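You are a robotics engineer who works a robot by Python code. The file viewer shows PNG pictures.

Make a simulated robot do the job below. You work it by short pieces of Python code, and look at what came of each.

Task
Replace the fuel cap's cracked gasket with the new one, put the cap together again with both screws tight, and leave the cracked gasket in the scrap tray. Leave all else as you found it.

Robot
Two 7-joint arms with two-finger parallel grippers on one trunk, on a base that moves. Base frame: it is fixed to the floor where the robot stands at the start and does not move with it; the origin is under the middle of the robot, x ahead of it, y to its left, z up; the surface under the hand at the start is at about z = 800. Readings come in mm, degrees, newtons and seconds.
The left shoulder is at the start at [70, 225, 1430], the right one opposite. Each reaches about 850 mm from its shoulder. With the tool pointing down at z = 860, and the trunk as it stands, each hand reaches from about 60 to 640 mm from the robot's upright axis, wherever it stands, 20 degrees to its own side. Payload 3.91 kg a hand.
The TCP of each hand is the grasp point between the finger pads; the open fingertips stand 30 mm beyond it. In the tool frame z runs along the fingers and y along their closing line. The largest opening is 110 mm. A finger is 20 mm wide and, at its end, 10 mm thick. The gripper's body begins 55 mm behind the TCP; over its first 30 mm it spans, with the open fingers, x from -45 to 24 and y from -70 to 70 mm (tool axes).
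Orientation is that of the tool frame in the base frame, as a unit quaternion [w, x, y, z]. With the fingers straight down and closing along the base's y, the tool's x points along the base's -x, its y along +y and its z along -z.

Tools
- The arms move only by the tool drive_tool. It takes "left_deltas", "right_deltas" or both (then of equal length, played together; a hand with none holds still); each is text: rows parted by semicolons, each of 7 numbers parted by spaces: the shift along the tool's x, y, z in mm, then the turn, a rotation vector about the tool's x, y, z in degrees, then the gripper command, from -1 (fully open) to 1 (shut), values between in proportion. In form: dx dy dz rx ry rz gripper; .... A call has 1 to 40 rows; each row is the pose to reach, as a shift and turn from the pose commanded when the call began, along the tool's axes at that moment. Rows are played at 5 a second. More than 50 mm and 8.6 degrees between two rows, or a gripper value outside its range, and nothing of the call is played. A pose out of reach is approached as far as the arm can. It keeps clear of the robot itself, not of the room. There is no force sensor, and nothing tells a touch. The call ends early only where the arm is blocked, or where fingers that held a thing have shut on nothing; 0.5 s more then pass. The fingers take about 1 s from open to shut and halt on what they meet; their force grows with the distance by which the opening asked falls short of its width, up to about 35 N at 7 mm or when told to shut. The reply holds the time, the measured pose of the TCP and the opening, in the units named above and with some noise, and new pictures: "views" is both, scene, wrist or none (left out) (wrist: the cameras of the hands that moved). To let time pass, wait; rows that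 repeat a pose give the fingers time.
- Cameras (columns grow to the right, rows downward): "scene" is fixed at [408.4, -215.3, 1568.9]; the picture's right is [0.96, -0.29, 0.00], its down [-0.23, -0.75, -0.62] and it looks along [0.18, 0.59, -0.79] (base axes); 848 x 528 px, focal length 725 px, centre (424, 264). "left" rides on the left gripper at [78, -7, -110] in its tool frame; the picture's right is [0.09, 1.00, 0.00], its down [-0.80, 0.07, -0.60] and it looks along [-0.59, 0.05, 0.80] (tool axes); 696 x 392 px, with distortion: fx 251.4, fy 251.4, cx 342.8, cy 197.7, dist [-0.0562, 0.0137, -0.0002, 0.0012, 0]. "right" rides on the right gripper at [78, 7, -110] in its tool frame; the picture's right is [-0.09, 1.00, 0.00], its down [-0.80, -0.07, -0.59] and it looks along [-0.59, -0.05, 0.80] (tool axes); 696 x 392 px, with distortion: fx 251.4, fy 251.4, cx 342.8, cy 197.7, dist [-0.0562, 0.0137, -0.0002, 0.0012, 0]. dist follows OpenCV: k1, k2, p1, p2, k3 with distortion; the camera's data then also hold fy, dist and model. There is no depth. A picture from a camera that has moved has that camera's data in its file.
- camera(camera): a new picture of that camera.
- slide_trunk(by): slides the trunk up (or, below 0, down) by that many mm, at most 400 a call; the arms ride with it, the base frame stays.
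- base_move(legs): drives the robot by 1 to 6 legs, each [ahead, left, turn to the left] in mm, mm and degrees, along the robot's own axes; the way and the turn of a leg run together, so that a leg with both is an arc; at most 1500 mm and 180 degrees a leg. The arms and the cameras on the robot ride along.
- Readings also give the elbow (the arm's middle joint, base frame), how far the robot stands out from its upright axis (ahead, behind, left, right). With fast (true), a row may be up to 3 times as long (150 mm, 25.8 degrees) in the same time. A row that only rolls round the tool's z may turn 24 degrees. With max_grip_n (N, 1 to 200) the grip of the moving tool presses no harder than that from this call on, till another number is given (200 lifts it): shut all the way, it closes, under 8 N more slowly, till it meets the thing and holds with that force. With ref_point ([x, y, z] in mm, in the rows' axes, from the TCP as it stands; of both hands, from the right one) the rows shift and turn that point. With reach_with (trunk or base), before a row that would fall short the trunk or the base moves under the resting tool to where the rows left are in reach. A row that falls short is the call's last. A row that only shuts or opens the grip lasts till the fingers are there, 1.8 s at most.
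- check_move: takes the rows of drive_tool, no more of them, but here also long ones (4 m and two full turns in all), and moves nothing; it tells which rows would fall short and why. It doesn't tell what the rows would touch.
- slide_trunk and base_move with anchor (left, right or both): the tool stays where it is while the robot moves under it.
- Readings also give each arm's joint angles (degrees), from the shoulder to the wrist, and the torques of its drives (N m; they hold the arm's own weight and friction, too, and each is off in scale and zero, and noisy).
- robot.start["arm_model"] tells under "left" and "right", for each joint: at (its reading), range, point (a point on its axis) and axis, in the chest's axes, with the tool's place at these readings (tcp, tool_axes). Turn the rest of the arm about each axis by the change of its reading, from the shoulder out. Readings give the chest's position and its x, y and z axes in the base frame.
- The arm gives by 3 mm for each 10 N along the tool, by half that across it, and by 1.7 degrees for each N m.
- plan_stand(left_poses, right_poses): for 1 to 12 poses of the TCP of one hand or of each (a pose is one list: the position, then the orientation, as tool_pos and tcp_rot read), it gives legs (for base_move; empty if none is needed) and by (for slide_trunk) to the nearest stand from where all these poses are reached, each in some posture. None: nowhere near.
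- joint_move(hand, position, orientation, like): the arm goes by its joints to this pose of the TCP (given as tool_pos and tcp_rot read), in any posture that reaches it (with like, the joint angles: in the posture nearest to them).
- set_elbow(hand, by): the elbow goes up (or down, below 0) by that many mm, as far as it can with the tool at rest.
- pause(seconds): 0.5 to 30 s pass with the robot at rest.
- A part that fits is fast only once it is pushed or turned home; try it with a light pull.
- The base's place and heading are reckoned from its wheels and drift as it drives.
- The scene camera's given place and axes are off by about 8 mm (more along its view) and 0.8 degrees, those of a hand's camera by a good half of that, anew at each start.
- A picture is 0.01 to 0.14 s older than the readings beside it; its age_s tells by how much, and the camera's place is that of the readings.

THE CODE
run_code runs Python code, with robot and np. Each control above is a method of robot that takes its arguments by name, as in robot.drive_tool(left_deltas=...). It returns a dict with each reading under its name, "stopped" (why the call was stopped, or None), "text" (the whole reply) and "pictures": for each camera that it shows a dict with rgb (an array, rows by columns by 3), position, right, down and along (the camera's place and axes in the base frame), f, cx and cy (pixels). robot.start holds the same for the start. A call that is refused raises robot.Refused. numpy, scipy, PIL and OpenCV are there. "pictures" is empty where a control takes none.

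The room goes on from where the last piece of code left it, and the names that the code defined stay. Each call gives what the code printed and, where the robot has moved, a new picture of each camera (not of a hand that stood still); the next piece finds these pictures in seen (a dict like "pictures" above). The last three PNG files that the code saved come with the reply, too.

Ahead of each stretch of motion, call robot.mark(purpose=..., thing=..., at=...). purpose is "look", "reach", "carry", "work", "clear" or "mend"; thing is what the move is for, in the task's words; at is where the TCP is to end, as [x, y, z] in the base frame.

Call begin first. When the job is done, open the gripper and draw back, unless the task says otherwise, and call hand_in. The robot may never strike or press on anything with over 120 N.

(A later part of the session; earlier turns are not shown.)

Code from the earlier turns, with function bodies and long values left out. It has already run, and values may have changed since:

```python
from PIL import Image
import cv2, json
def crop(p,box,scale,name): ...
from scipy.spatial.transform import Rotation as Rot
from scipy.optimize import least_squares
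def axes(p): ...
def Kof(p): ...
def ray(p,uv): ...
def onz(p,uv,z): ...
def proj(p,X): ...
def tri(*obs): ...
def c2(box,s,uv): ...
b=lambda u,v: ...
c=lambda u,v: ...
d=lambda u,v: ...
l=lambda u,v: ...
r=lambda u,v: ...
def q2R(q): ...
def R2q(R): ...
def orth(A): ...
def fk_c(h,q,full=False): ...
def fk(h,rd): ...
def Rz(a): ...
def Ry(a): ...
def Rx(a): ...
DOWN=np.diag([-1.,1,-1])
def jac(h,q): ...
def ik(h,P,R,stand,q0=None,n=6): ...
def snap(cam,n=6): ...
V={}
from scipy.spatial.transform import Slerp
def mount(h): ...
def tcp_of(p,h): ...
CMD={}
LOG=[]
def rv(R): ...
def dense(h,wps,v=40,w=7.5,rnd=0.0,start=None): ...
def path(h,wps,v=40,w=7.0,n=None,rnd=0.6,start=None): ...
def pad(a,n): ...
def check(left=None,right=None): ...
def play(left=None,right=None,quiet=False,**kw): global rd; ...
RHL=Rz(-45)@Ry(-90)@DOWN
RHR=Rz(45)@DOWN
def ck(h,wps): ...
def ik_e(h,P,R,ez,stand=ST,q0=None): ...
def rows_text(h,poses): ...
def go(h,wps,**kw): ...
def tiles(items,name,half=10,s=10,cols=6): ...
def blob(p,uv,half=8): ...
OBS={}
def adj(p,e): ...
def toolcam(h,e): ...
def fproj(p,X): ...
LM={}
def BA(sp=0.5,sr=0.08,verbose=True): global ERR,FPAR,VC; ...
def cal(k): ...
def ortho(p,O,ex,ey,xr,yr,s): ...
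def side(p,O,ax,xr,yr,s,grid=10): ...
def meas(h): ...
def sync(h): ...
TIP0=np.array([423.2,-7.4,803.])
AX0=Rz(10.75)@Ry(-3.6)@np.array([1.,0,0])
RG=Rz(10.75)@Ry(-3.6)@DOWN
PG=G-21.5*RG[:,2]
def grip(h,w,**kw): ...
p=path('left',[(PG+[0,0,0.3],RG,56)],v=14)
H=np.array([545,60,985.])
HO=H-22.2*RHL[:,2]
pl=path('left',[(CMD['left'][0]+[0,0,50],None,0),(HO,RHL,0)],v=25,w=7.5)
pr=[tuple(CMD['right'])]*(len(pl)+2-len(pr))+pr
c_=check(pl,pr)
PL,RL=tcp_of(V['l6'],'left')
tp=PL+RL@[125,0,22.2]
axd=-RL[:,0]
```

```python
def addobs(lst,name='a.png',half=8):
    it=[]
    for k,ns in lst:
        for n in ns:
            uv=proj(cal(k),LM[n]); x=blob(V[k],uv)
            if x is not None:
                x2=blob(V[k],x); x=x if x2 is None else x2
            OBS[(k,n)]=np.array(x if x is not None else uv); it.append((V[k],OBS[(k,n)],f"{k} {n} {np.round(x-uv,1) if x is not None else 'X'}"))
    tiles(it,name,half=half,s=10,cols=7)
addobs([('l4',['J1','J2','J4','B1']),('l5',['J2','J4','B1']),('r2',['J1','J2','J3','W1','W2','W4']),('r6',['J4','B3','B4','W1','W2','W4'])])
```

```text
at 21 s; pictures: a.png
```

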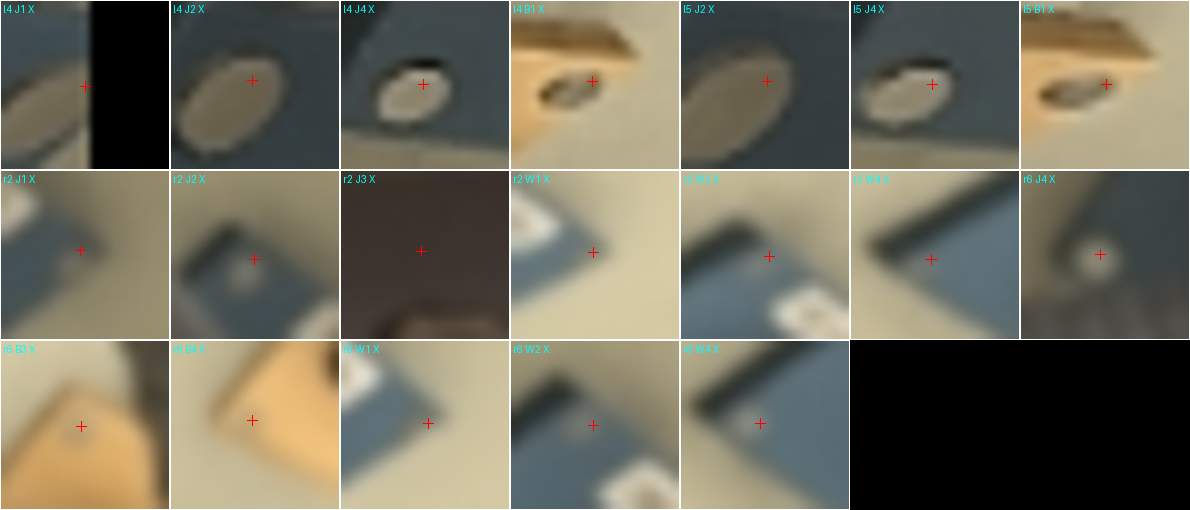

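```python
for k in [('l4','J1'),('r2','J3'),('r2','W1'),('r6','W1'),('l5','J2')]: OBS.pop(k)
for k,n,dx,dy in [('l4','J2',-2.1,2.6),('l4','J4',-.9,1.2),('l4','B1',-1.9,1.),('l5','J4',-2.5,1.2),('l5','B1',-2.6,.9),('r2','J1',-.4,1.4),('r2','J2',-1.1,1.6),('r2','W2',-1.7,.6),('r2','W4',-1.6,.7),('r6','J4',-.3,.6),('r6','B3',.1,.3),('r6','B4',0,.4),('r6','W2',-1.3,.1),('r6','W4',-1.3,-.1)]:
    OBS[(k,n)]=OBS[(k,n)]+[dx,dy]
BA(0.8,0.12)
PR,RR=tcp_of(V['r6'],'right')
tcR=toolcam('right',ERR['right'])
print('model',RR.T@(tp+193*axd-PR),RR.T@(tp-PR))
print('seen',onz(tcR,(343.3,141.9),(RR.T@(tp+193*axd-PR))[2]),onz(tcR,(343.3,82),(RR.T@(tp-PR))[2]))
for x in LOG:
    P,R=fk(x['h'],x['rd']);print(x['h'],P-x['cam'][0],rv(R@x['cam'][1].T))
```

```text
cost 27.097538342745107 142
{'left': array([ 2.09, -2.46, -2.4 , -0.08,  0.09, -0.2 ]), 'right': array([ 3.11,  4.2 ,  3.11, -0.17, -0.11, -0.54]), 'scene': array([-5.42,  6.3 , 18.71, -0.43,  0.21,  0.71])} 
sd [0.35 0.61 0.66 0.16 0.11 0.09 0.42 0.63 0.69 0.16 0.12 0.1 ] base [-2.4  -1.79 -0.01  0.01 -0.14]
l0 [ 0.07 -0.07  0.09 -0.07  0.03 -0.04] rms 0.17
l1 [ 0.06  0.24 -0.3  -0.01 -0.05  0.  ] rms 0.11
l2 [-0.32  0.19  0.2  -0.04 -0.05  0.  ] rms 0.15
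l3 [0.26 0.41 0.32 0.01 0.01 0.04] rms 0.1
l4 [-0.01 -0.24 -0.49  0.03  0.07 -0.05] rms 0.13
l5 [ 0.91 -0.21 -0.41  0.03  0.06 -0.04] rms 0.08
r0 [-0.2  -0.26  0.12  0.03 -0.06  0.01] rms 0.14
r1 [ 0.1   0.68  0.58 -0.09 -0.01 -0.  ] rms 0.08
r2 [-0.03 -0.63 -0.06  0.09  0.02 -0.05] rms 0.2
r6 [-0.25  0.   -0.23 -0.01 -0.01 -0.  ] rms 0.11
s0 [-0.06  0.07  0.13 -0.01  0.    0.01] rms 0.14
B1 [613.81 375.08 803.45] [0.74 0.67 1.06]
B2 [677.16 384.31 803.45] [0.9  0.81 1.07]
B3 [633.83 238.95 803.48] [0.71 0.59 1.06]
B4 [696.99 248.24 803.42] [0.83 0.65 1.07]
J1 [450.13 240.66 805.97] [0.55 0.57 0.96]
J2 [464.34 143.91 805.97] [0.5  0.48 0.97]
J3 [537.18 253.3  805.96] [0.59 0.54 0.96]
J4 [551.25 156.38 805.92] [0.56 0.48 0.96]
K1 [583.2  448.48 803.15] [0.8  0.72 1.15]
K2 [646.45 457.08 803.15] [0.9  0.77 1.16]
SL [499.04 209.56 845.44] [0.5  0.49 0.98]
SR [502.27 187.86 845.7 ] [0.5  0.48 0.99]
W1 [380.3  654.79 806.06] [1.09 1.43 1.58]
W2 [394.46 557.78 806.09] [0.92 1.14 1.57]
W4 [461.59 567.26 806.06] [0.95 1.16 1.57]
model [-2.21  1.19 54.18] [ -2.31  -0.21 247.17]
seen [-0.53  2.71 54.18] [ -0.55   1.57 247.17]
left [-0.55 -0.23  1.44] [ 0.18 -0.12 -0.  ]
left [-1.19  1.14  1.88] [ 0.04  0.09 -0.05]
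left [-1.85 -0.49  1.56] [0.03 0.15 0.03]
left [-2.11  0.54  1.  ] [ 0.02 -0.08 -0.01]
left [-1.69 -1.46  1.34] [ 0.2  -0.1   0.03]
right [-2.35 -2.23  2.6 ] [-0.03 -0.11  0.1 ]
at 21 s; pictures: none, as the robot has not moved
```

```python
sync('right'); P,R,_=CMD['right']; Pg=P+R@[-0.8,2.3,77.]
robot.mark(purpose='reach',thing='screwdriver',at=Pg.tolist())
go('right',[(Pg,R,50)],v=20)
V['r7']=snap('right',6);V['l7']=snap('left',4)
crop(V['r7'],(240,80,460,250),5,'a.png');crop(V['l7'],(240,80,460,250),5,'b.png')
PR,RR=tcp_of(V['r7'],'right');PL,RL=tcp_of(V['l7'],'left'); tp=PL+RL@[126,0,22.2]; axd=-RL[:,0]
print('model',RR.T@(tp+170*axd-PR),RR.T@(tp-PR))
```

```text
right t 22.7 cmd [ 543.32   62.34 1030.02] cam-cmd [1.86 0.5  1.42] [-0.06 -0.07  0.06] read-cam [-1.28 -0.94  1.56] w 50.1 
   q [91.1, 7.6, -116.8, 93.8, -63.6, -0.7, 130.8] tq [15.86, 1.05, 6.97, 0.01, 0.15, -0.02, 0.04] chest [139.9, 58.4, 1429.0]
model [ 0.04 -0.24  2.59] [ -0.05  -1.21 172.58]
at 23 s; pictures: scene, right, a.png, b.png
```

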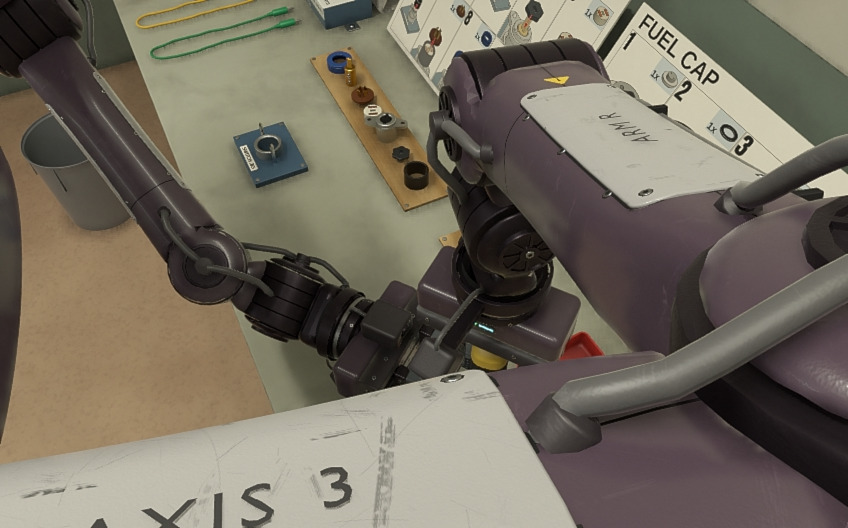

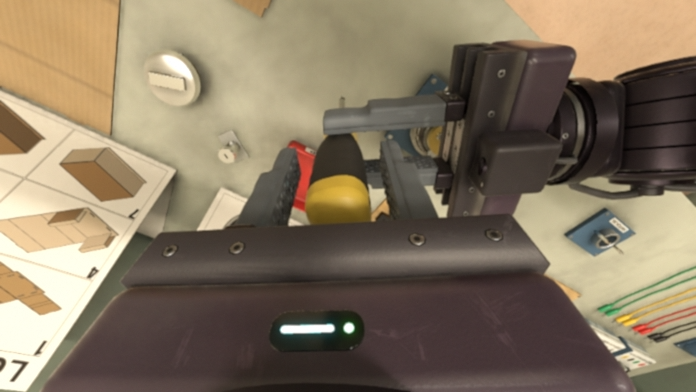

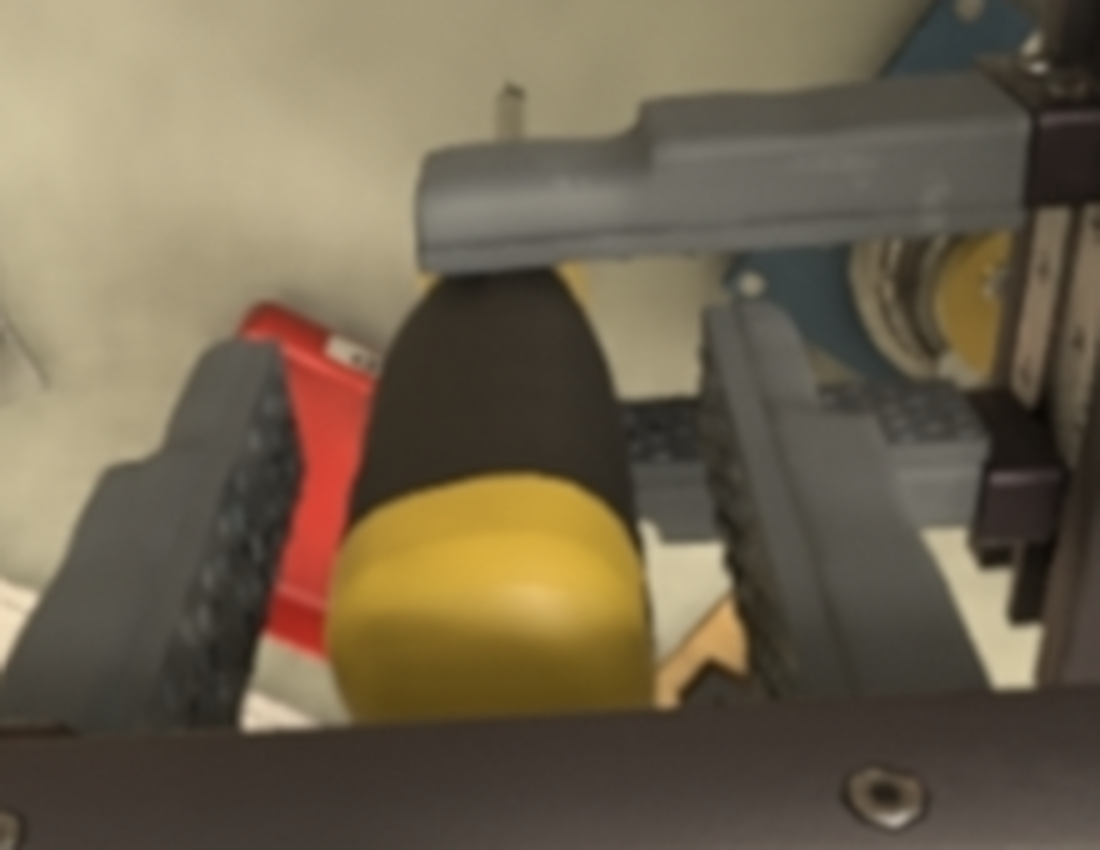

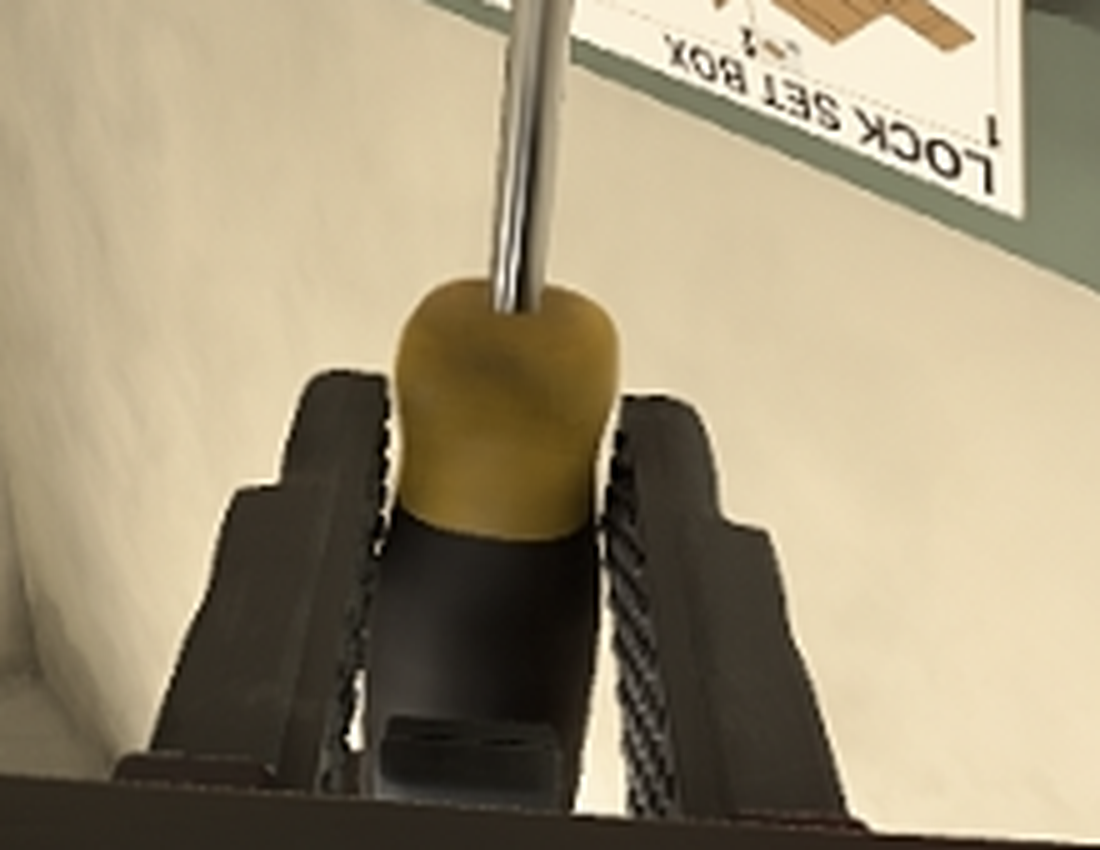

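```python
tcL=toolcam('left',ERR['left'])
for uv in [(388,716),(556,722),(380,790),(560,797)]:
    print(onz(tcL,c2((240,80),5,uv),-3),onz(tcL,c2((240,80),5,uv),-13))
print('tip',onz(tcR,c2((240,80),5,(511,86)),172.5))
print('butt',onz(tcR,c2((240,80),5,(328,620)),-20),onz(tcR,c2((240,80),5,(655,660)),-20))
print('left finger inner top edge',[onz(tcR,c2((240,80),5,uv),36.6) for uv in [(600,258),(1000,238),(640,463),(980,440)]])
```

```text
[-16.93 -10.97  -3.  ] [ -7.79 -10.41 -13.  ]
[-16.07   8.35  -3.  ] [ -7.01   7.11 -13.  ]
[-29.05 -11.58  -3.  ] [-18.78 -10.97 -13.  ]
[-28.21  10.18  -3.  ] [-18.02   8.77 -13.  ]
tip [ -0.22   0.3  172.5 ]
butt [  3.84 -13.94 -20.  ] [ -3.1   15.59 -20.  ]
left finger inner top edge [array([13.54, 13.82, 36.6 ]), array([12.58, 62.18, 36.6 ]), array([-15.79,  17.98,  36.6 ]), array([-15.58,  63.46,  36.6 ])]
at 23 s; pictures: none, as the robot has not moved
```

```python
sync('right'); P,R,_=CMD['right']; Pg=P+R@[-1.4,0.3,1.0]
play(right=[(Pg,R,50),(Pg,R,0)])
V['r8']=snap('right',6);V['l8']=snap('left',4)
crop(V['r8'],(240,80,460,250),5,'a.png');crop(V['l8'],(240,80,460,250),5,'b.png')
PR,RR=tcp_of(V['r8'],'right');PL,RL=tcp_of(V['l8'],'left'); tp=PL+RL@[126,0,22.2]; axd=-RL[:,0]
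print('model',RR.T@(tp+170*axd-PR),RR.T@(tp-PR))
HOREL=(RR.T@(PL-PR),RR.T@RL); HOABS=(PL,RL,PR,RR)
```

```text
right t 23.8 cmd [ 545.96   64.03 1030.43] cam-cmd [-0.85  0.56  0.62] [ 0.34  0.07 -0.09] read-cam [-1.02  0.31 -0.05] w 28.8 
   q [91.0, 7.7, -116.7, 93.7, -63.4, -0.6, 130.6] tq [16.06, 0.58, 7.13, -1.15, 0.05, -0.04, 0.0] chest [139.8, 58.3, 1429.0]
model [ 1.67 -1.29  1.88] [  1.65  -2.48 171.88]
at 24 s; pictures: scene, right, left, a.png, b.png
```

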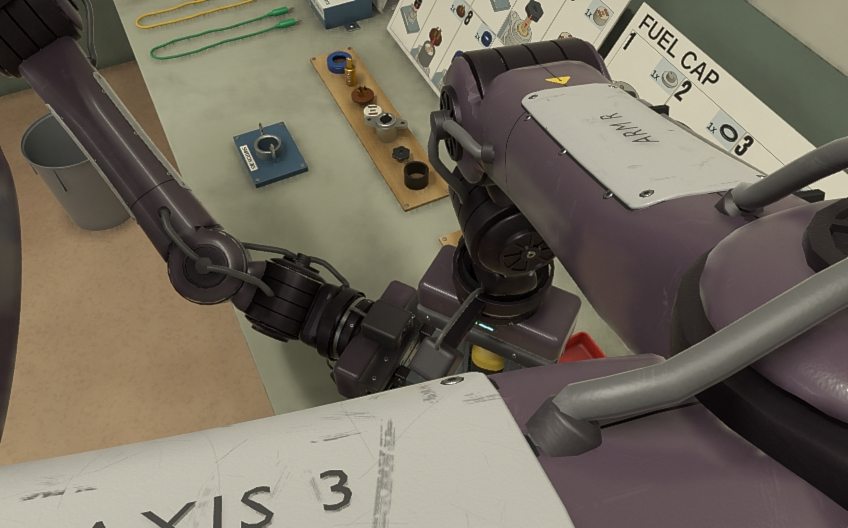

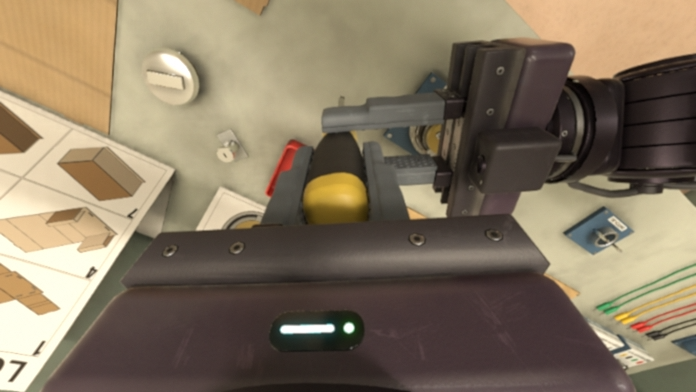

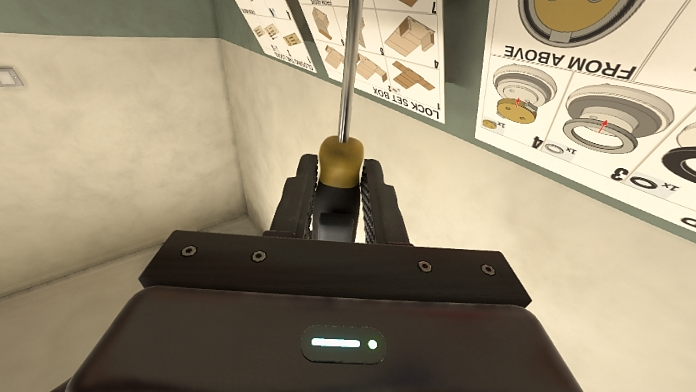

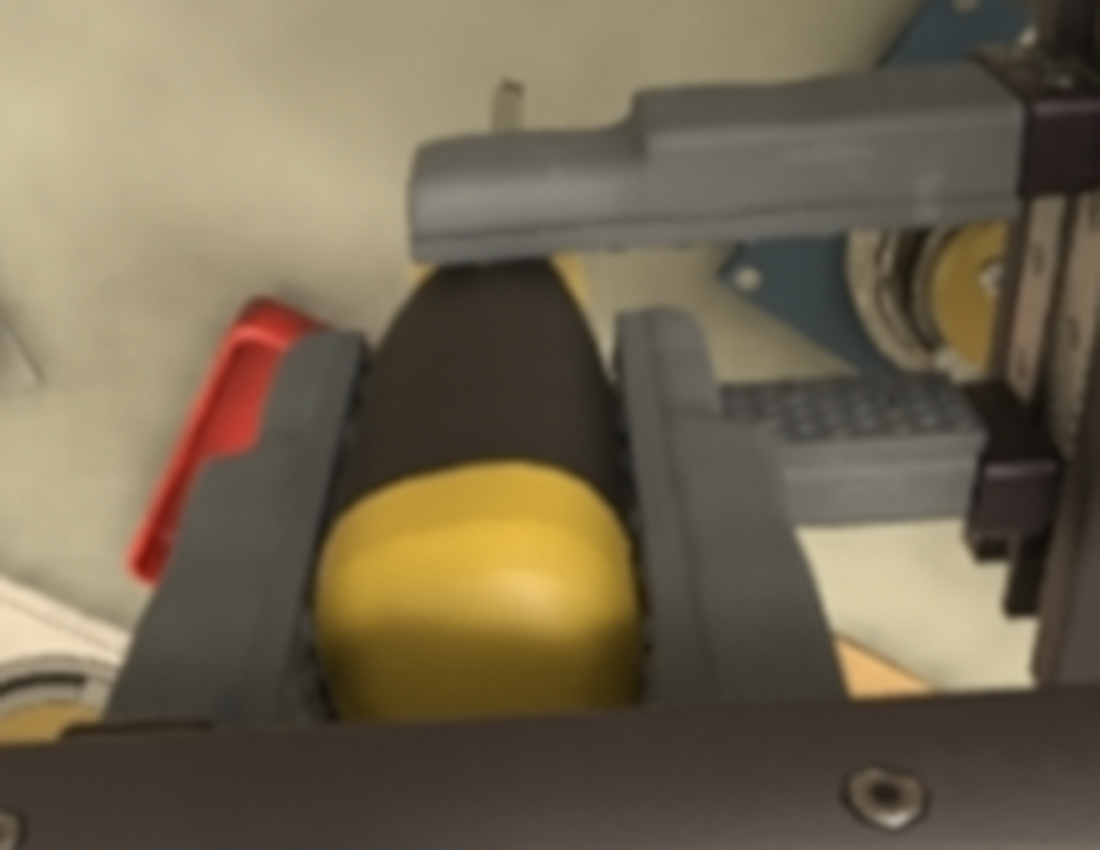

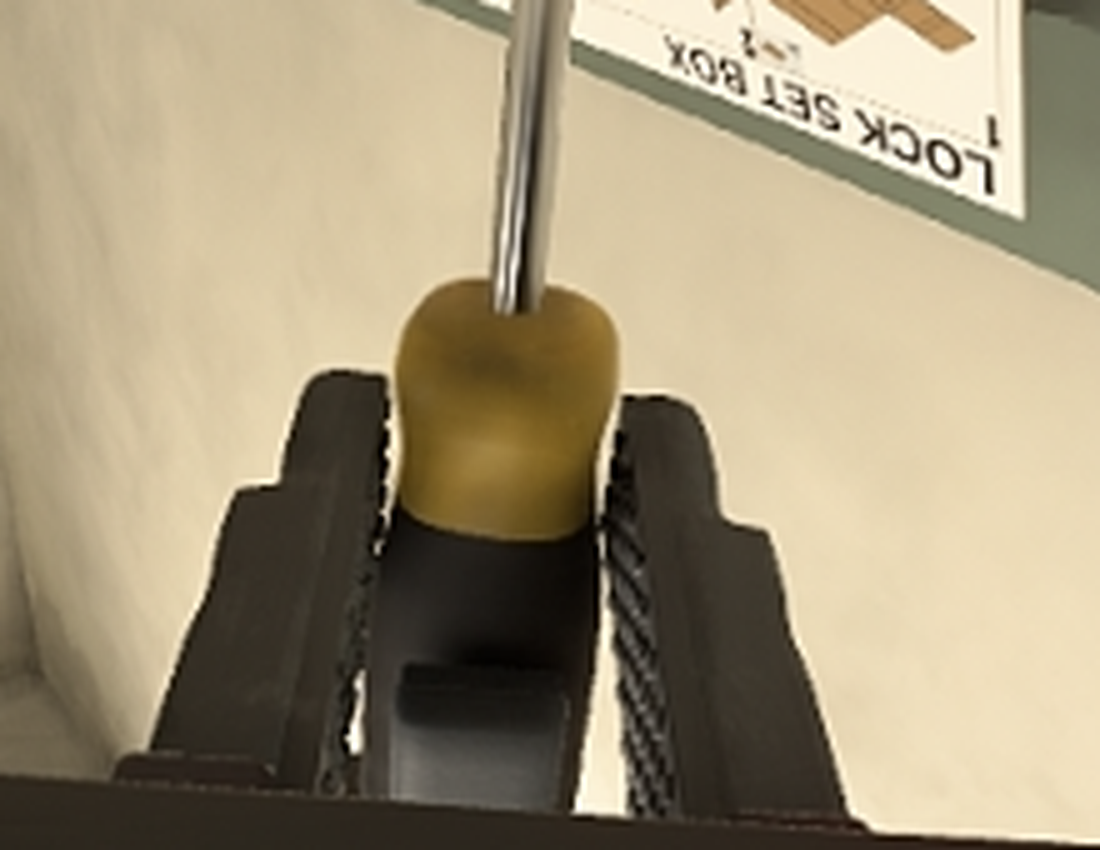

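```python
SC=(LM['SL']+LM['SR'])/2
zt=np.array([.7071,-.7071,0]);xt=np.array([-.7071,-.7071,0]);ROB=orth(np.c_[xt,np.cross(zt,xt),zt]);POB=SC-58*xt+15*zt+[0,0,62];print(POB,ROB,POB+ROB@mount('left')[0])
sync('left');sync('right');P,R,_=CMD['left']
pl=[(P,R,50)]+path('left',[(P-65*R[:,2],R,50),((520,195,970),Slerp([0,1],Rot.from_matrix([R,ROB]))(0.65).as_matrix(),40),(POB,ROB,30)],v=25,w=7.5,start=[P,R,50])
for P_,R_,_ in pl[::2]: print(P_,min((P_+R_@x)[2] for x in np.array([[115,20,-125],[115,-25,-125],[24,70,-55],[-45,70,-55],[24,-70,-55]])))
LT=172.
pr=path('right',[((535,95,1042),None,0),(LM['SR']+[0,-5,LT+22],Rz(35)@DOWN,0),(LM['SR']+[0,0,LT+12],Rz(35)@DOWN,0)],v=22)
pr=[tuple(CMD['right'])]*(len(pl)+2-len(pr))+pr
c_=check(pl,pr);print(len(pl),c_)
```

```text
[552.27 229.12 907.57] [[-0.71  0.    0.71]
 [-0.71  0.   -0.71]
 [ 0.   -1.    0.  ]] [419.55 251.96 914.37]
[529.15  78.04 985.11] 869.7544202651608
[503.24 103.74 985.  ] 869.6527248809595
[486.82 131.17 983.38] 866.6106076776547
[496.06 148.94 979.66] 864.7948643011881
[505.29 166.7  975.93] 870.367558647321
[514.53 184.47 972.21] 882.7283333955215
[526.1  201.44 958.21] 884.7006767765176
[541.05 217.26 929.27] 855.9915514828302
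[552.27 229.12 907.57] 837.5691469269613
17 every row is in reach
at 24 s; pictures: scene
```

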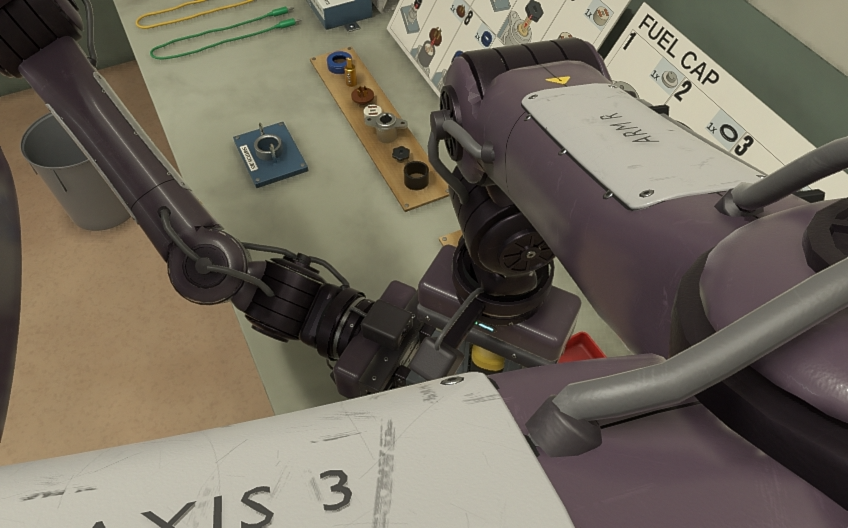

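```python
SLp=Slerp([0,1],Rot.from_matrix([R,ROB]))
pl=[(P,R,50)]+path('left',[(P-65*R[:,2],R,50),((548,226,965),SLp(0.85).as_matrix(),40),(POB,ROB,30)],v=25,w=7.5,start=[P,R,50])
BODY=np.array([[x,y,z] for x in(-45,-10,24) for y in(-72,0,72) for z in(-55,-85,-125)]+[[x,y,z] for x in(70,115) for y in(-28,20) for z in(-100,-150)]+[[x,y,z] for x in(-10,10) for y in(-35,35) for z in(30,0)])
def capclear(P_,R_):
    X=P_+BODY@R_.T; dr=np.maximum(np.linalg.norm(X[:,:2]-SC[:2],axis=1)-32,0); dz=np.maximum(X[:,2]-846,0); return np.hypot(dr,dz).min()
print([round(capclear(a,b_)) for a,b_,_ in pl])
pr=path('right',[((535,95,1042),None,0),(LM['SR']+[0,-5,LT+22],Rz(35)@DOWN,0),(LM['SR']+[0,0,LT+12],Rz(35)@DOWN,0)],v=22)
pr=[tuple(CMD['right'])]*(len(pl)+2-len(pr))+pr
c_=check(pl,pr);print(c_);assert c_.startswith('every')
robot.mark(purpose='carry',thing='screwdriver',at=pr[-1][0].tolist())
play(pl,pr)
V['l9']=snap('left',6);V['r9']=snap('right',6)
print(proj(cal('l9'),[LM['SR'],LM['SL']]),proj(cal('r9'),[LM['SR'],LM['SL']]))
Image.fromarray(np.rot90(V['l9']['rgb'][0:200,340:696],-1)).resize((700,1246),Image.LANCZOS).save('a.png');crop(V['r9'],(290,55,410,145),9,'b.png')
```

```text
[28, 28, 33, 43, 50, 53, 57, 61, 66, 65, 60, 56, 54, 52, 49, 34, 22, 20]
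every row is in reach
left t 29.2 cmd [552.27 229.12 907.57] cam-cmd [ 0.53 -1.26 -0.29] [-0.21  0.05 -0.03] read-cam [-0.11  2.04  1.32] w 29.2 
   q [-5.5, 36.8, -44.0, 69.6, 9.7, 48.9, 118.7] tq [4.28, 4.6, 4.82, 4.08, 1.23, 1.11, -0.02] chest [138.4, 60.9, 1427.3]
right t 29.2 cmd [ 502.27  187.86 1029.7 ] cam-cmd [ 0.01 -0.53  0.05] [-0.15 -0.3   0.35] read-cam [-2.08 -0.44  1.15] w 28.8 
   q [86.2, -13.1, -111.9, 79.4, -68.7, -0.1, 147.7] tq [14.42, -0.28, 7.44, -0.66, 0.05, 0.17, -0.11] chest [138.4, 60.9, 1427.3]
[[507.17  90.93]
 [516.74 139.78]] [[342.73  93.5 ]
 [360.54 101.03]]
at 29 s; pictures: scene, right, left, a.png, b.png
```

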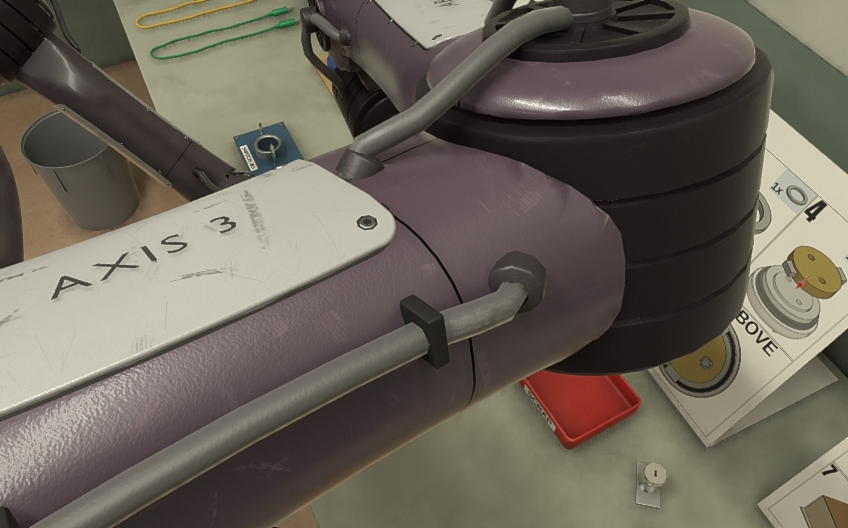

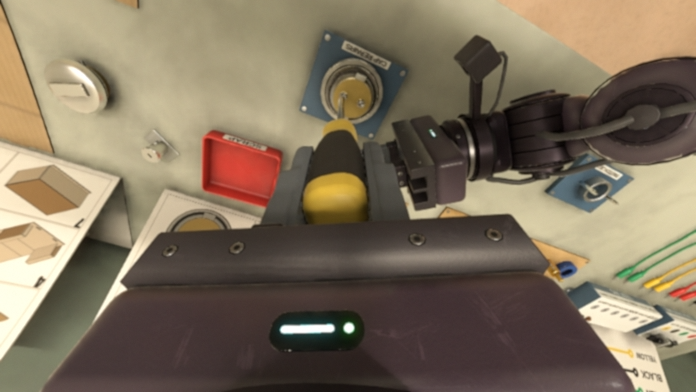

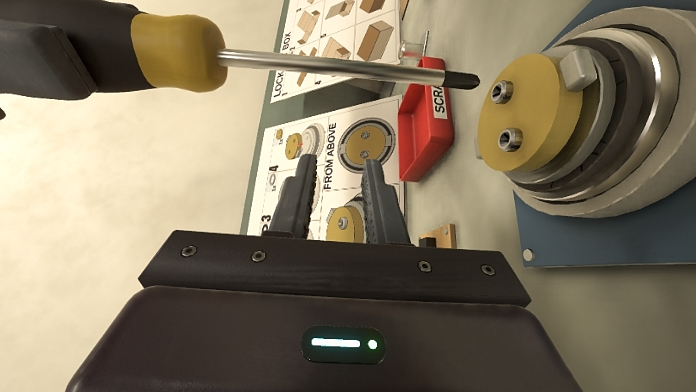

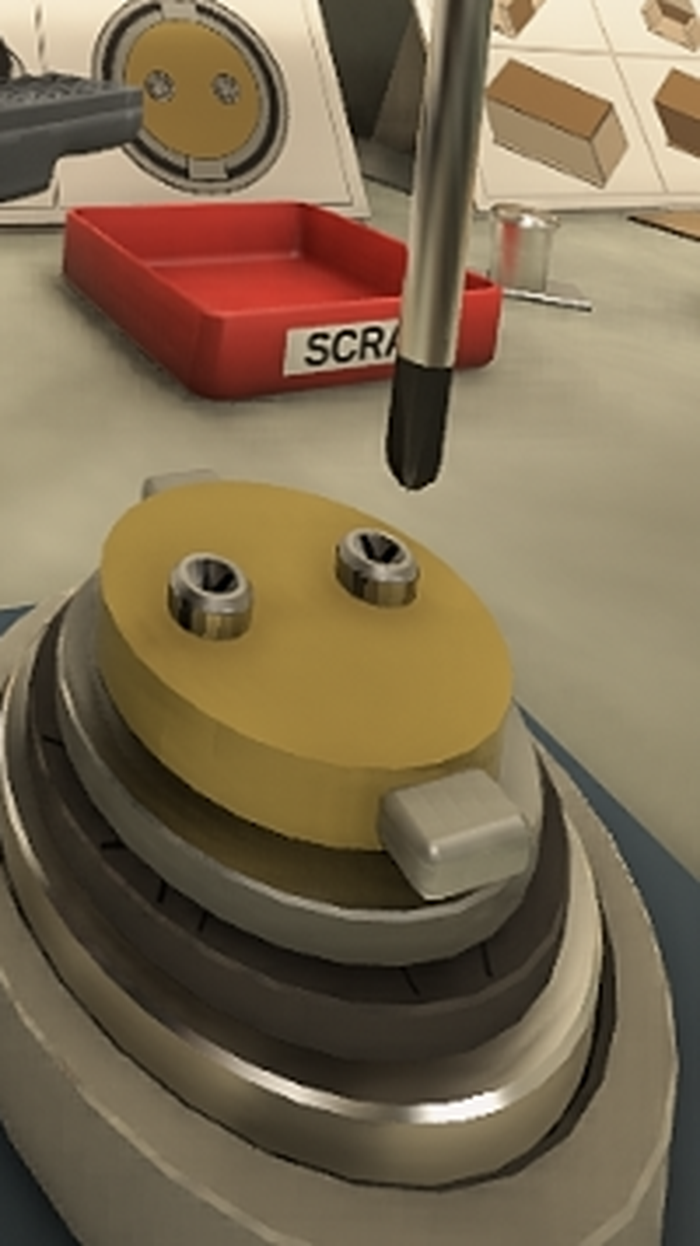

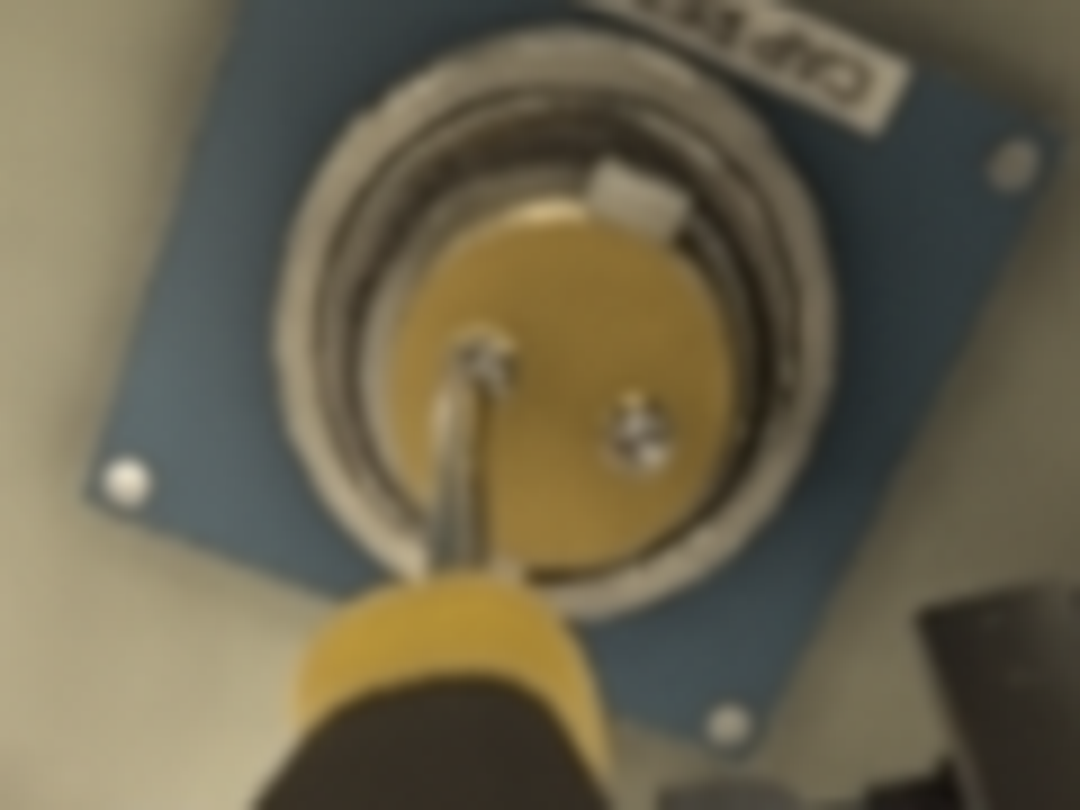

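```python
crop(V['l9'],(430,55,540,165),10,'a.png')
addobs([('l9',['J3']),('r9',['J1','J2','J3','J4'])],name='b.png',half=9)
crop(V['l9'],(330,110,400,180),12,'c.png')
```

```text
at 29 s; pictures: a.png, b.png, c.png
```

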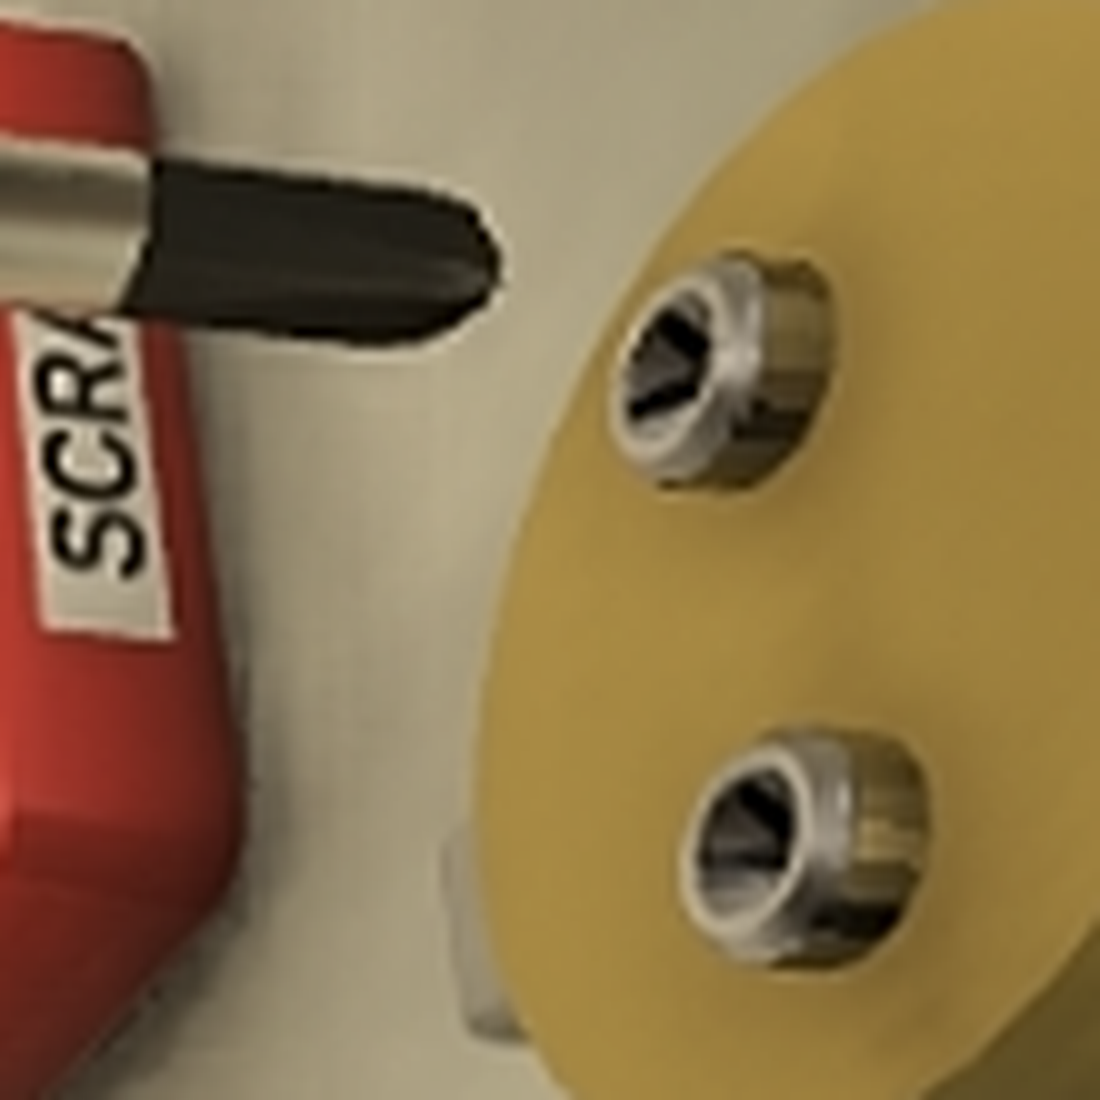

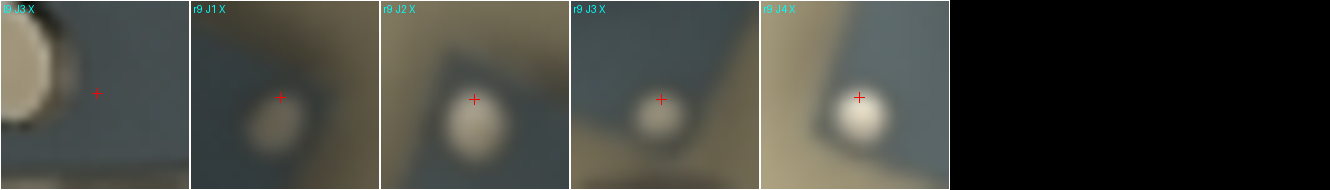

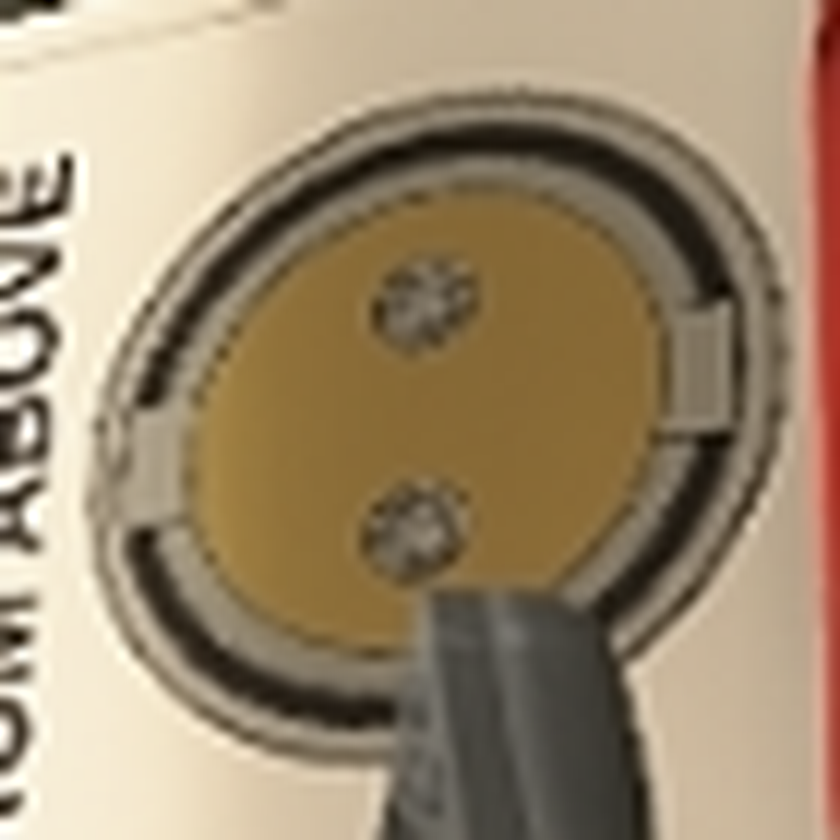

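```python
OBS[('l9','SR')]=np.array(c2((430,55),10,(668,366)));OBS[('l9','SL')]=np.array(c2((430,55),10,(748,838)));OBS[('l9','J3')]=np.array([528.,254.3])
for n,dx,dy in [('J1',-.4,2.6),('J2',.2,2.5),('J3',-.1,1.6),('J4',.3,1.8)]: OBS[('r9',n)]=OBS[('r9',n)]+[dx,dy]
OBS[('r9','SL')]=np.array(c2((290,55),9,(640,439)))
tiles([(V[k],OBS[(k,n)],k+n) for k,n in OBS if k in('l9','r9')],'b.png',half=12,s=8)
BA(1.3,0.15)
def sidev(p,O,zr=(-10,130),w=15,s=8):
    return side(p,O,[0,0,1],zr,(-w,w),s,grid=5)
Image.fromarray(np.vstack([sidev(cal(k),LM['SR']) for k in('l9','r9')])).save('a.png')
ej=Rz(8.3)
Image.fromarray(np.vstack([np.hstack([ortho(cal(k),LM[n]-[0,0,0.5],-ej[:,1],-ej[:,0],(-7,7),(-7,7),22) for k in('l2','l3','l4','l9')]) for n in('SL','SR')])).save('c.png')
```

```text
cost 28.73982157979897 158
{'left': array([ 2.21, -1.85, -3.04, -0.03,  0.04, -0.15]), 'right': array([ 3.07,  4.81,  2.39, -0.12, -0.11, -0.47]), 'scene': array([-4.66,  4.81, 18.23, -0.46,  0.2 ,  0.8 ])} 
sd [0.39 0.59 0.65 0.15 0.12 0.1  0.47 0.66 0.7  0.17 0.14 0.11] base [-1.67 -1.47 -0.02  0.01 -0.89]
l0 [-0.12 -0.07  0.06 -0.1   0.02 -0.07] rms 0.15
l1 [-0.13  0.85 -0.16 -0.05 -0.05 -0.  ] rms 0.11
l2 [-0.58  0.62  0.4  -0.07 -0.03  0.  ] rms 0.16
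l3 [0.35 0.94 0.42 0.03 0.01 0.04] rms 0.12
l4 [ 0.07  0.15 -0.6   0.02  0.07 -0.06] rms 0.11
l5 [ 1.21  0.13 -0.51  0.02  0.05 -0.04] rms 0.06
l9 [ 1.27  0.44 -1.72  0.01  0.01  0.06] rms 0.07
r0 [-0.17 -0.47  0.16  0.03 -0.05  0.03] rms 0.14
r1 [ 0.3   1.03  1.07 -0.08 -0.02  0.01] rms 0.09
r2 [-0.09 -0.72 -0.02  0.05  0.02 -0.03] rms 0.2
r6 [-0.45  0.27 -0.29 -0.04 -0.03  0.01] rms 0.11
r9 [-0.3  -0.88 -1.11  0.09  0.01 -0.03] rms 0.11
s0 [-0.13  0.14  0.35 -0.01  0.    0.02] rms 0.13
B1 [614.28 374.85 804.6 ] [0.87 0.82 1.08]
B2 [677.56 383.96 804.6 ] [1.04 0.94 1.08]
B3 [634.13 238.77 804.64] [0.84 0.69 1.07]
B4 [697.24 247.97 804.57] [0.98 0.75 1.08]
J1 [450.66 240.78 807.24] [0.65 0.65 0.96]
J2 [464.66 144.09 807.24] [0.61 0.57 0.96]
J3 [537.52 253.21 807.21] [0.69 0.63 0.95]
J4 [551.46 156.42 807.2 ] [0.67 0.57 0.96]
K1 [583.84 448.27 804.2 ] [0.92 0.92 1.2 ]
K2 [647.05 456.77 804.19] [1.04 0.96 1.2 ]
SL [499.44 209.59 847.  ] [0.61 0.57 0.91]
SR [502.67 187.96 847.02] [0.61 0.57 0.92]
W1 [381.3  654.32 807.67] [1.2  1.76 1.68]
W2 [395.3 557.5 807.7] [1.03 1.39 1.67]
W4 [462.34 566.85 807.67] [1.06 1.41 1.67]
at 29 s; pictures: b.png, a.png, c.png
```

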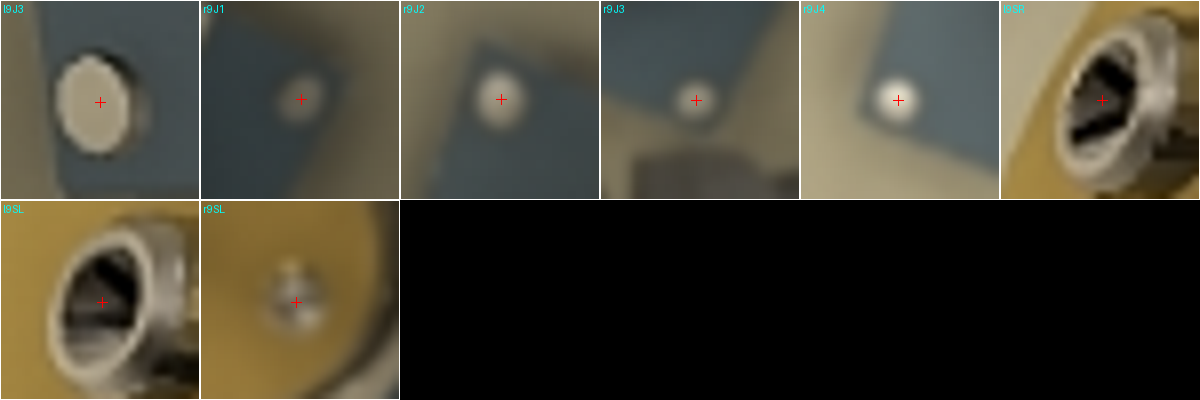

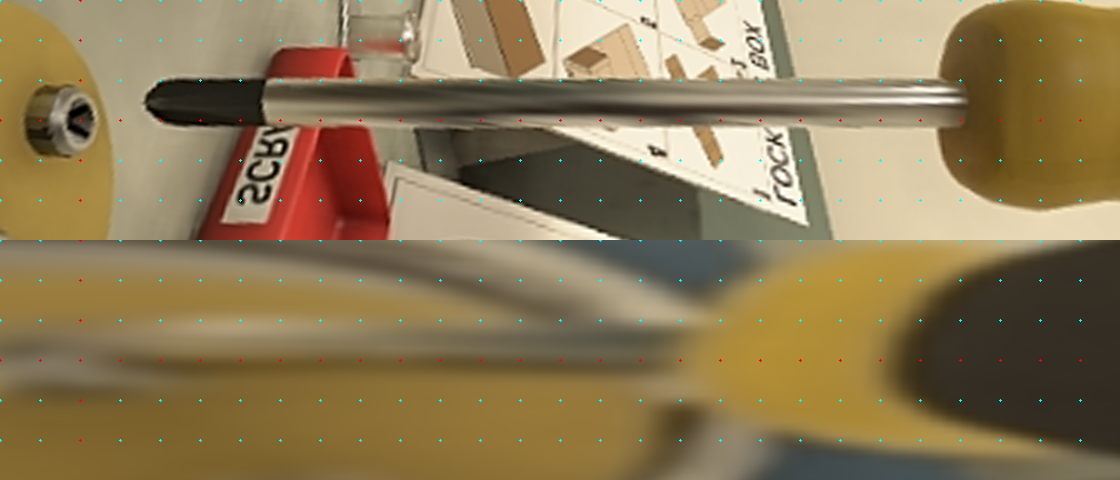

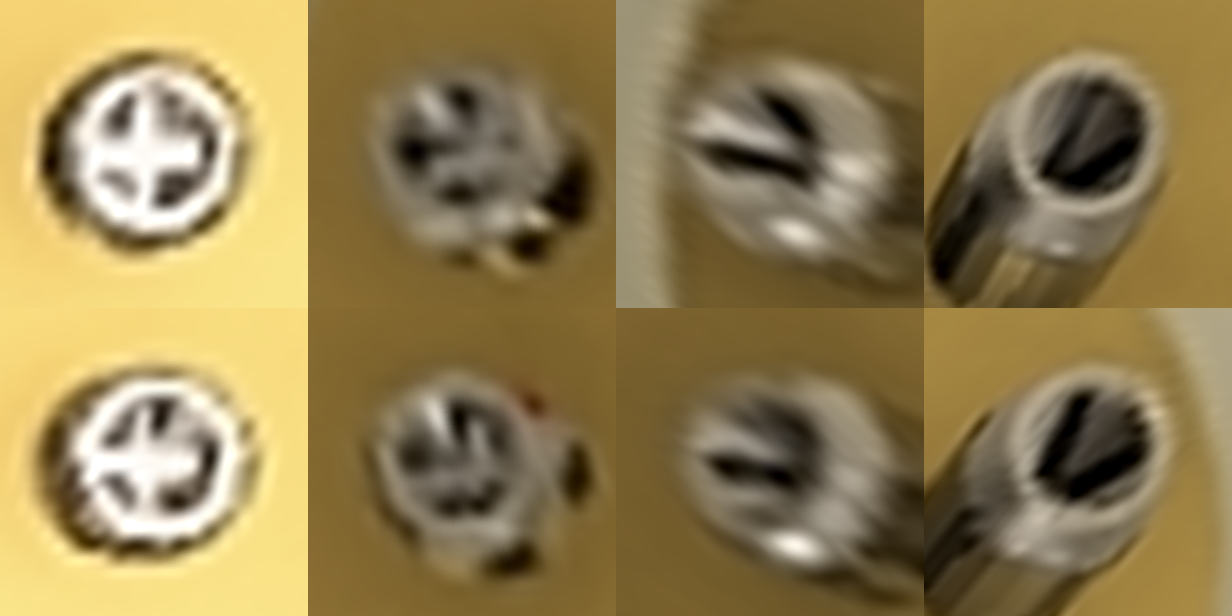

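```python
OBS[('l9','J3')]=OBS[('l9','J3')]+[-0.8,0.3]
BA(1.3,0.15,verbose=False); SC=(LM['SL']+LM['SR'])/2; print(LM['SR'],LM['SL'])
def rivet(p,X,rad=7,s=5):
    im=ortho(p,X,[1,0,0],[0,1,0],(-rad-3,rad+3),(-rad-3,rad+3),s).astype(np.float32)
    g=im[...,0]-0.6*im[...,2]
    yy,xx=np.mgrid[-5*s:5*s+1,-5*s:5*s+1]/s; rr=np.hypot(xx,yy)
    k=(rr<3.2)/np.sum(rr<3.2)-((rr>3.6)&(rr<5))/np.sum((rr>3.6)&(rr<5))
    f=cv2.filter2D(g,-1,k.astype(np.float32),borderType=cv2.BORDER_REPLICATE); f=cv2.GaussianBlur(f,(0,0),2)
    m=4*s; ff=f[m:-m,m:-m]; j,i=np.unravel_index(ff.argmax(),ff.shape)
    return fproj(p,np.array(X)+[(i+m)/s-rad-3,(j+m)/s-rad-3,0])[0],ff.max()/max(g.mean(),1)
def register(p,obs,sp=2.,sr=0.15):
    X=np.array([o[0] for o in obs]);U=np.array([o[1] for o in obs])
    s=least_squares(lambda e:np.r_[((fproj(adj(p,e),X)-U)/0.3).ravel(),e/[sp,sp,sp,sr,sr,sr]],np.zeros(6),loss='soft_l1',f_scale=2)
    q=adj(p,s.x); return q,s.x,np.abs(fproj(q,X)-U).max()
def regJ(p,names=('J1','J2','J3','J4')):
    o=[(LM[n],)+rivet(p,LM[n]) for n in names]; o=[x for x in o if x[2]>0.45]
    return register(p,o)+(len(o),)
q,e,res,n=regJ(adj(V['r9'],ERR['right']));print(e,res,n,[(rivet(q,LM[n]),OBS[('r9',n)]) for n in('J1','J2','J3','J4')])
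sync('right');P,R,_=CMD['right']
tipnow=LM['SR']+[-0.3,-2.5,7.5]; OFF=P+LT*R[:,2]-tipnow; print('reported tip - seen tip',OFF)
def DR(yaw): return Rz(yaw)@DOWN
def tcp_for(tip_): return np.array(tip_)+OFF+[0,0,LT]
robot.mark(purpose='work',thing='screw',at=tcp_for(LM['SR']-[0,0,3]).tolist())
go('right',[(tcp_for(LM['SR']+[0,0,3]),DR(18),0),(tcp_for(LM['SR']-[0,0,1.5]),DR(18),0)],v=3)
def look(k,n='SR',name='a.png'):
    V['l'+k]=snap('left',4);V['r'+k]=snap('right',4)
    pl_=adj(V['l'+k],ERR['left']+EL9); pr_,e,res,m=regJ(adj(V['r'+k],ERR['right'])); VC['r'+k]=pr_;VC['l'+k]=pl_; print('right reg',e,round(res,2),m)
    a=np.rot90(side(pl_,LM[n],[0,0,1],(-12,32),(-12,12),18,grid=2)); 
    u,v=proj(pr_,LM[n]).round().astype(int); b_=cv2.resize(V['r'+k]['rgb'][v-33:v+33,u-30:u+30],None,fx=12,fy=12,interpolation=cv2.INTER_CUBIC)
    Image.fromarray(np.hstack([a[:,::-1],b_])).save(name)
p0=adj(V['l9'],ERR['left']); A=axes(p0); EL9=np.r_[A.T@(VC['l9']['position']-p0['position']),rv(A.T@axes(VC['l9']))]
look('10')
```

```text
[502.67 187.98 846.96] [499.43 209.59 846.93]
[-0.19 -0.83 -2.17  0.03  0.   -0.03] 0.3073287330039136 4 [((array([402.09,  72.9 ]), np.float32(0.7139817)), array([402.19,  72.89])), ((array([327.21,  36.98]), np.float32(0.85977525)), array([327.19,  36.96])), ((array([370.46, 134.9 ]), np.float32(0.63358444)), array([370.55, 135.04])), ((array([303.91, 107.96]), np.float32(0.6742937)), array([303.76, 108.01]))]
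reported tip - seen tip [0.8  1.42 3.3 ]
right t 30.3 cmd [ 503.48  189.4  1020.76] cam-cmd [-3.04 -0.34 -0.76] [-0.21  0.18 -0.28] read-cam [1.96 0.84 1.7 ] w 28.8 
   q [82.3, -13.1, -109.7, 76.3, -71.0, -3.1, 162.3] tq [14.49, -0.39, 7.03, 0.56, 0.13, 0.18, 0.02] chest [138.5, 60.8, 1427.4]
right reg [-0.76  1.83 -0.3  -0.06 -0.04 -0.02] 0.28 4
at 30 s; pictures: scene, right, a.png
```

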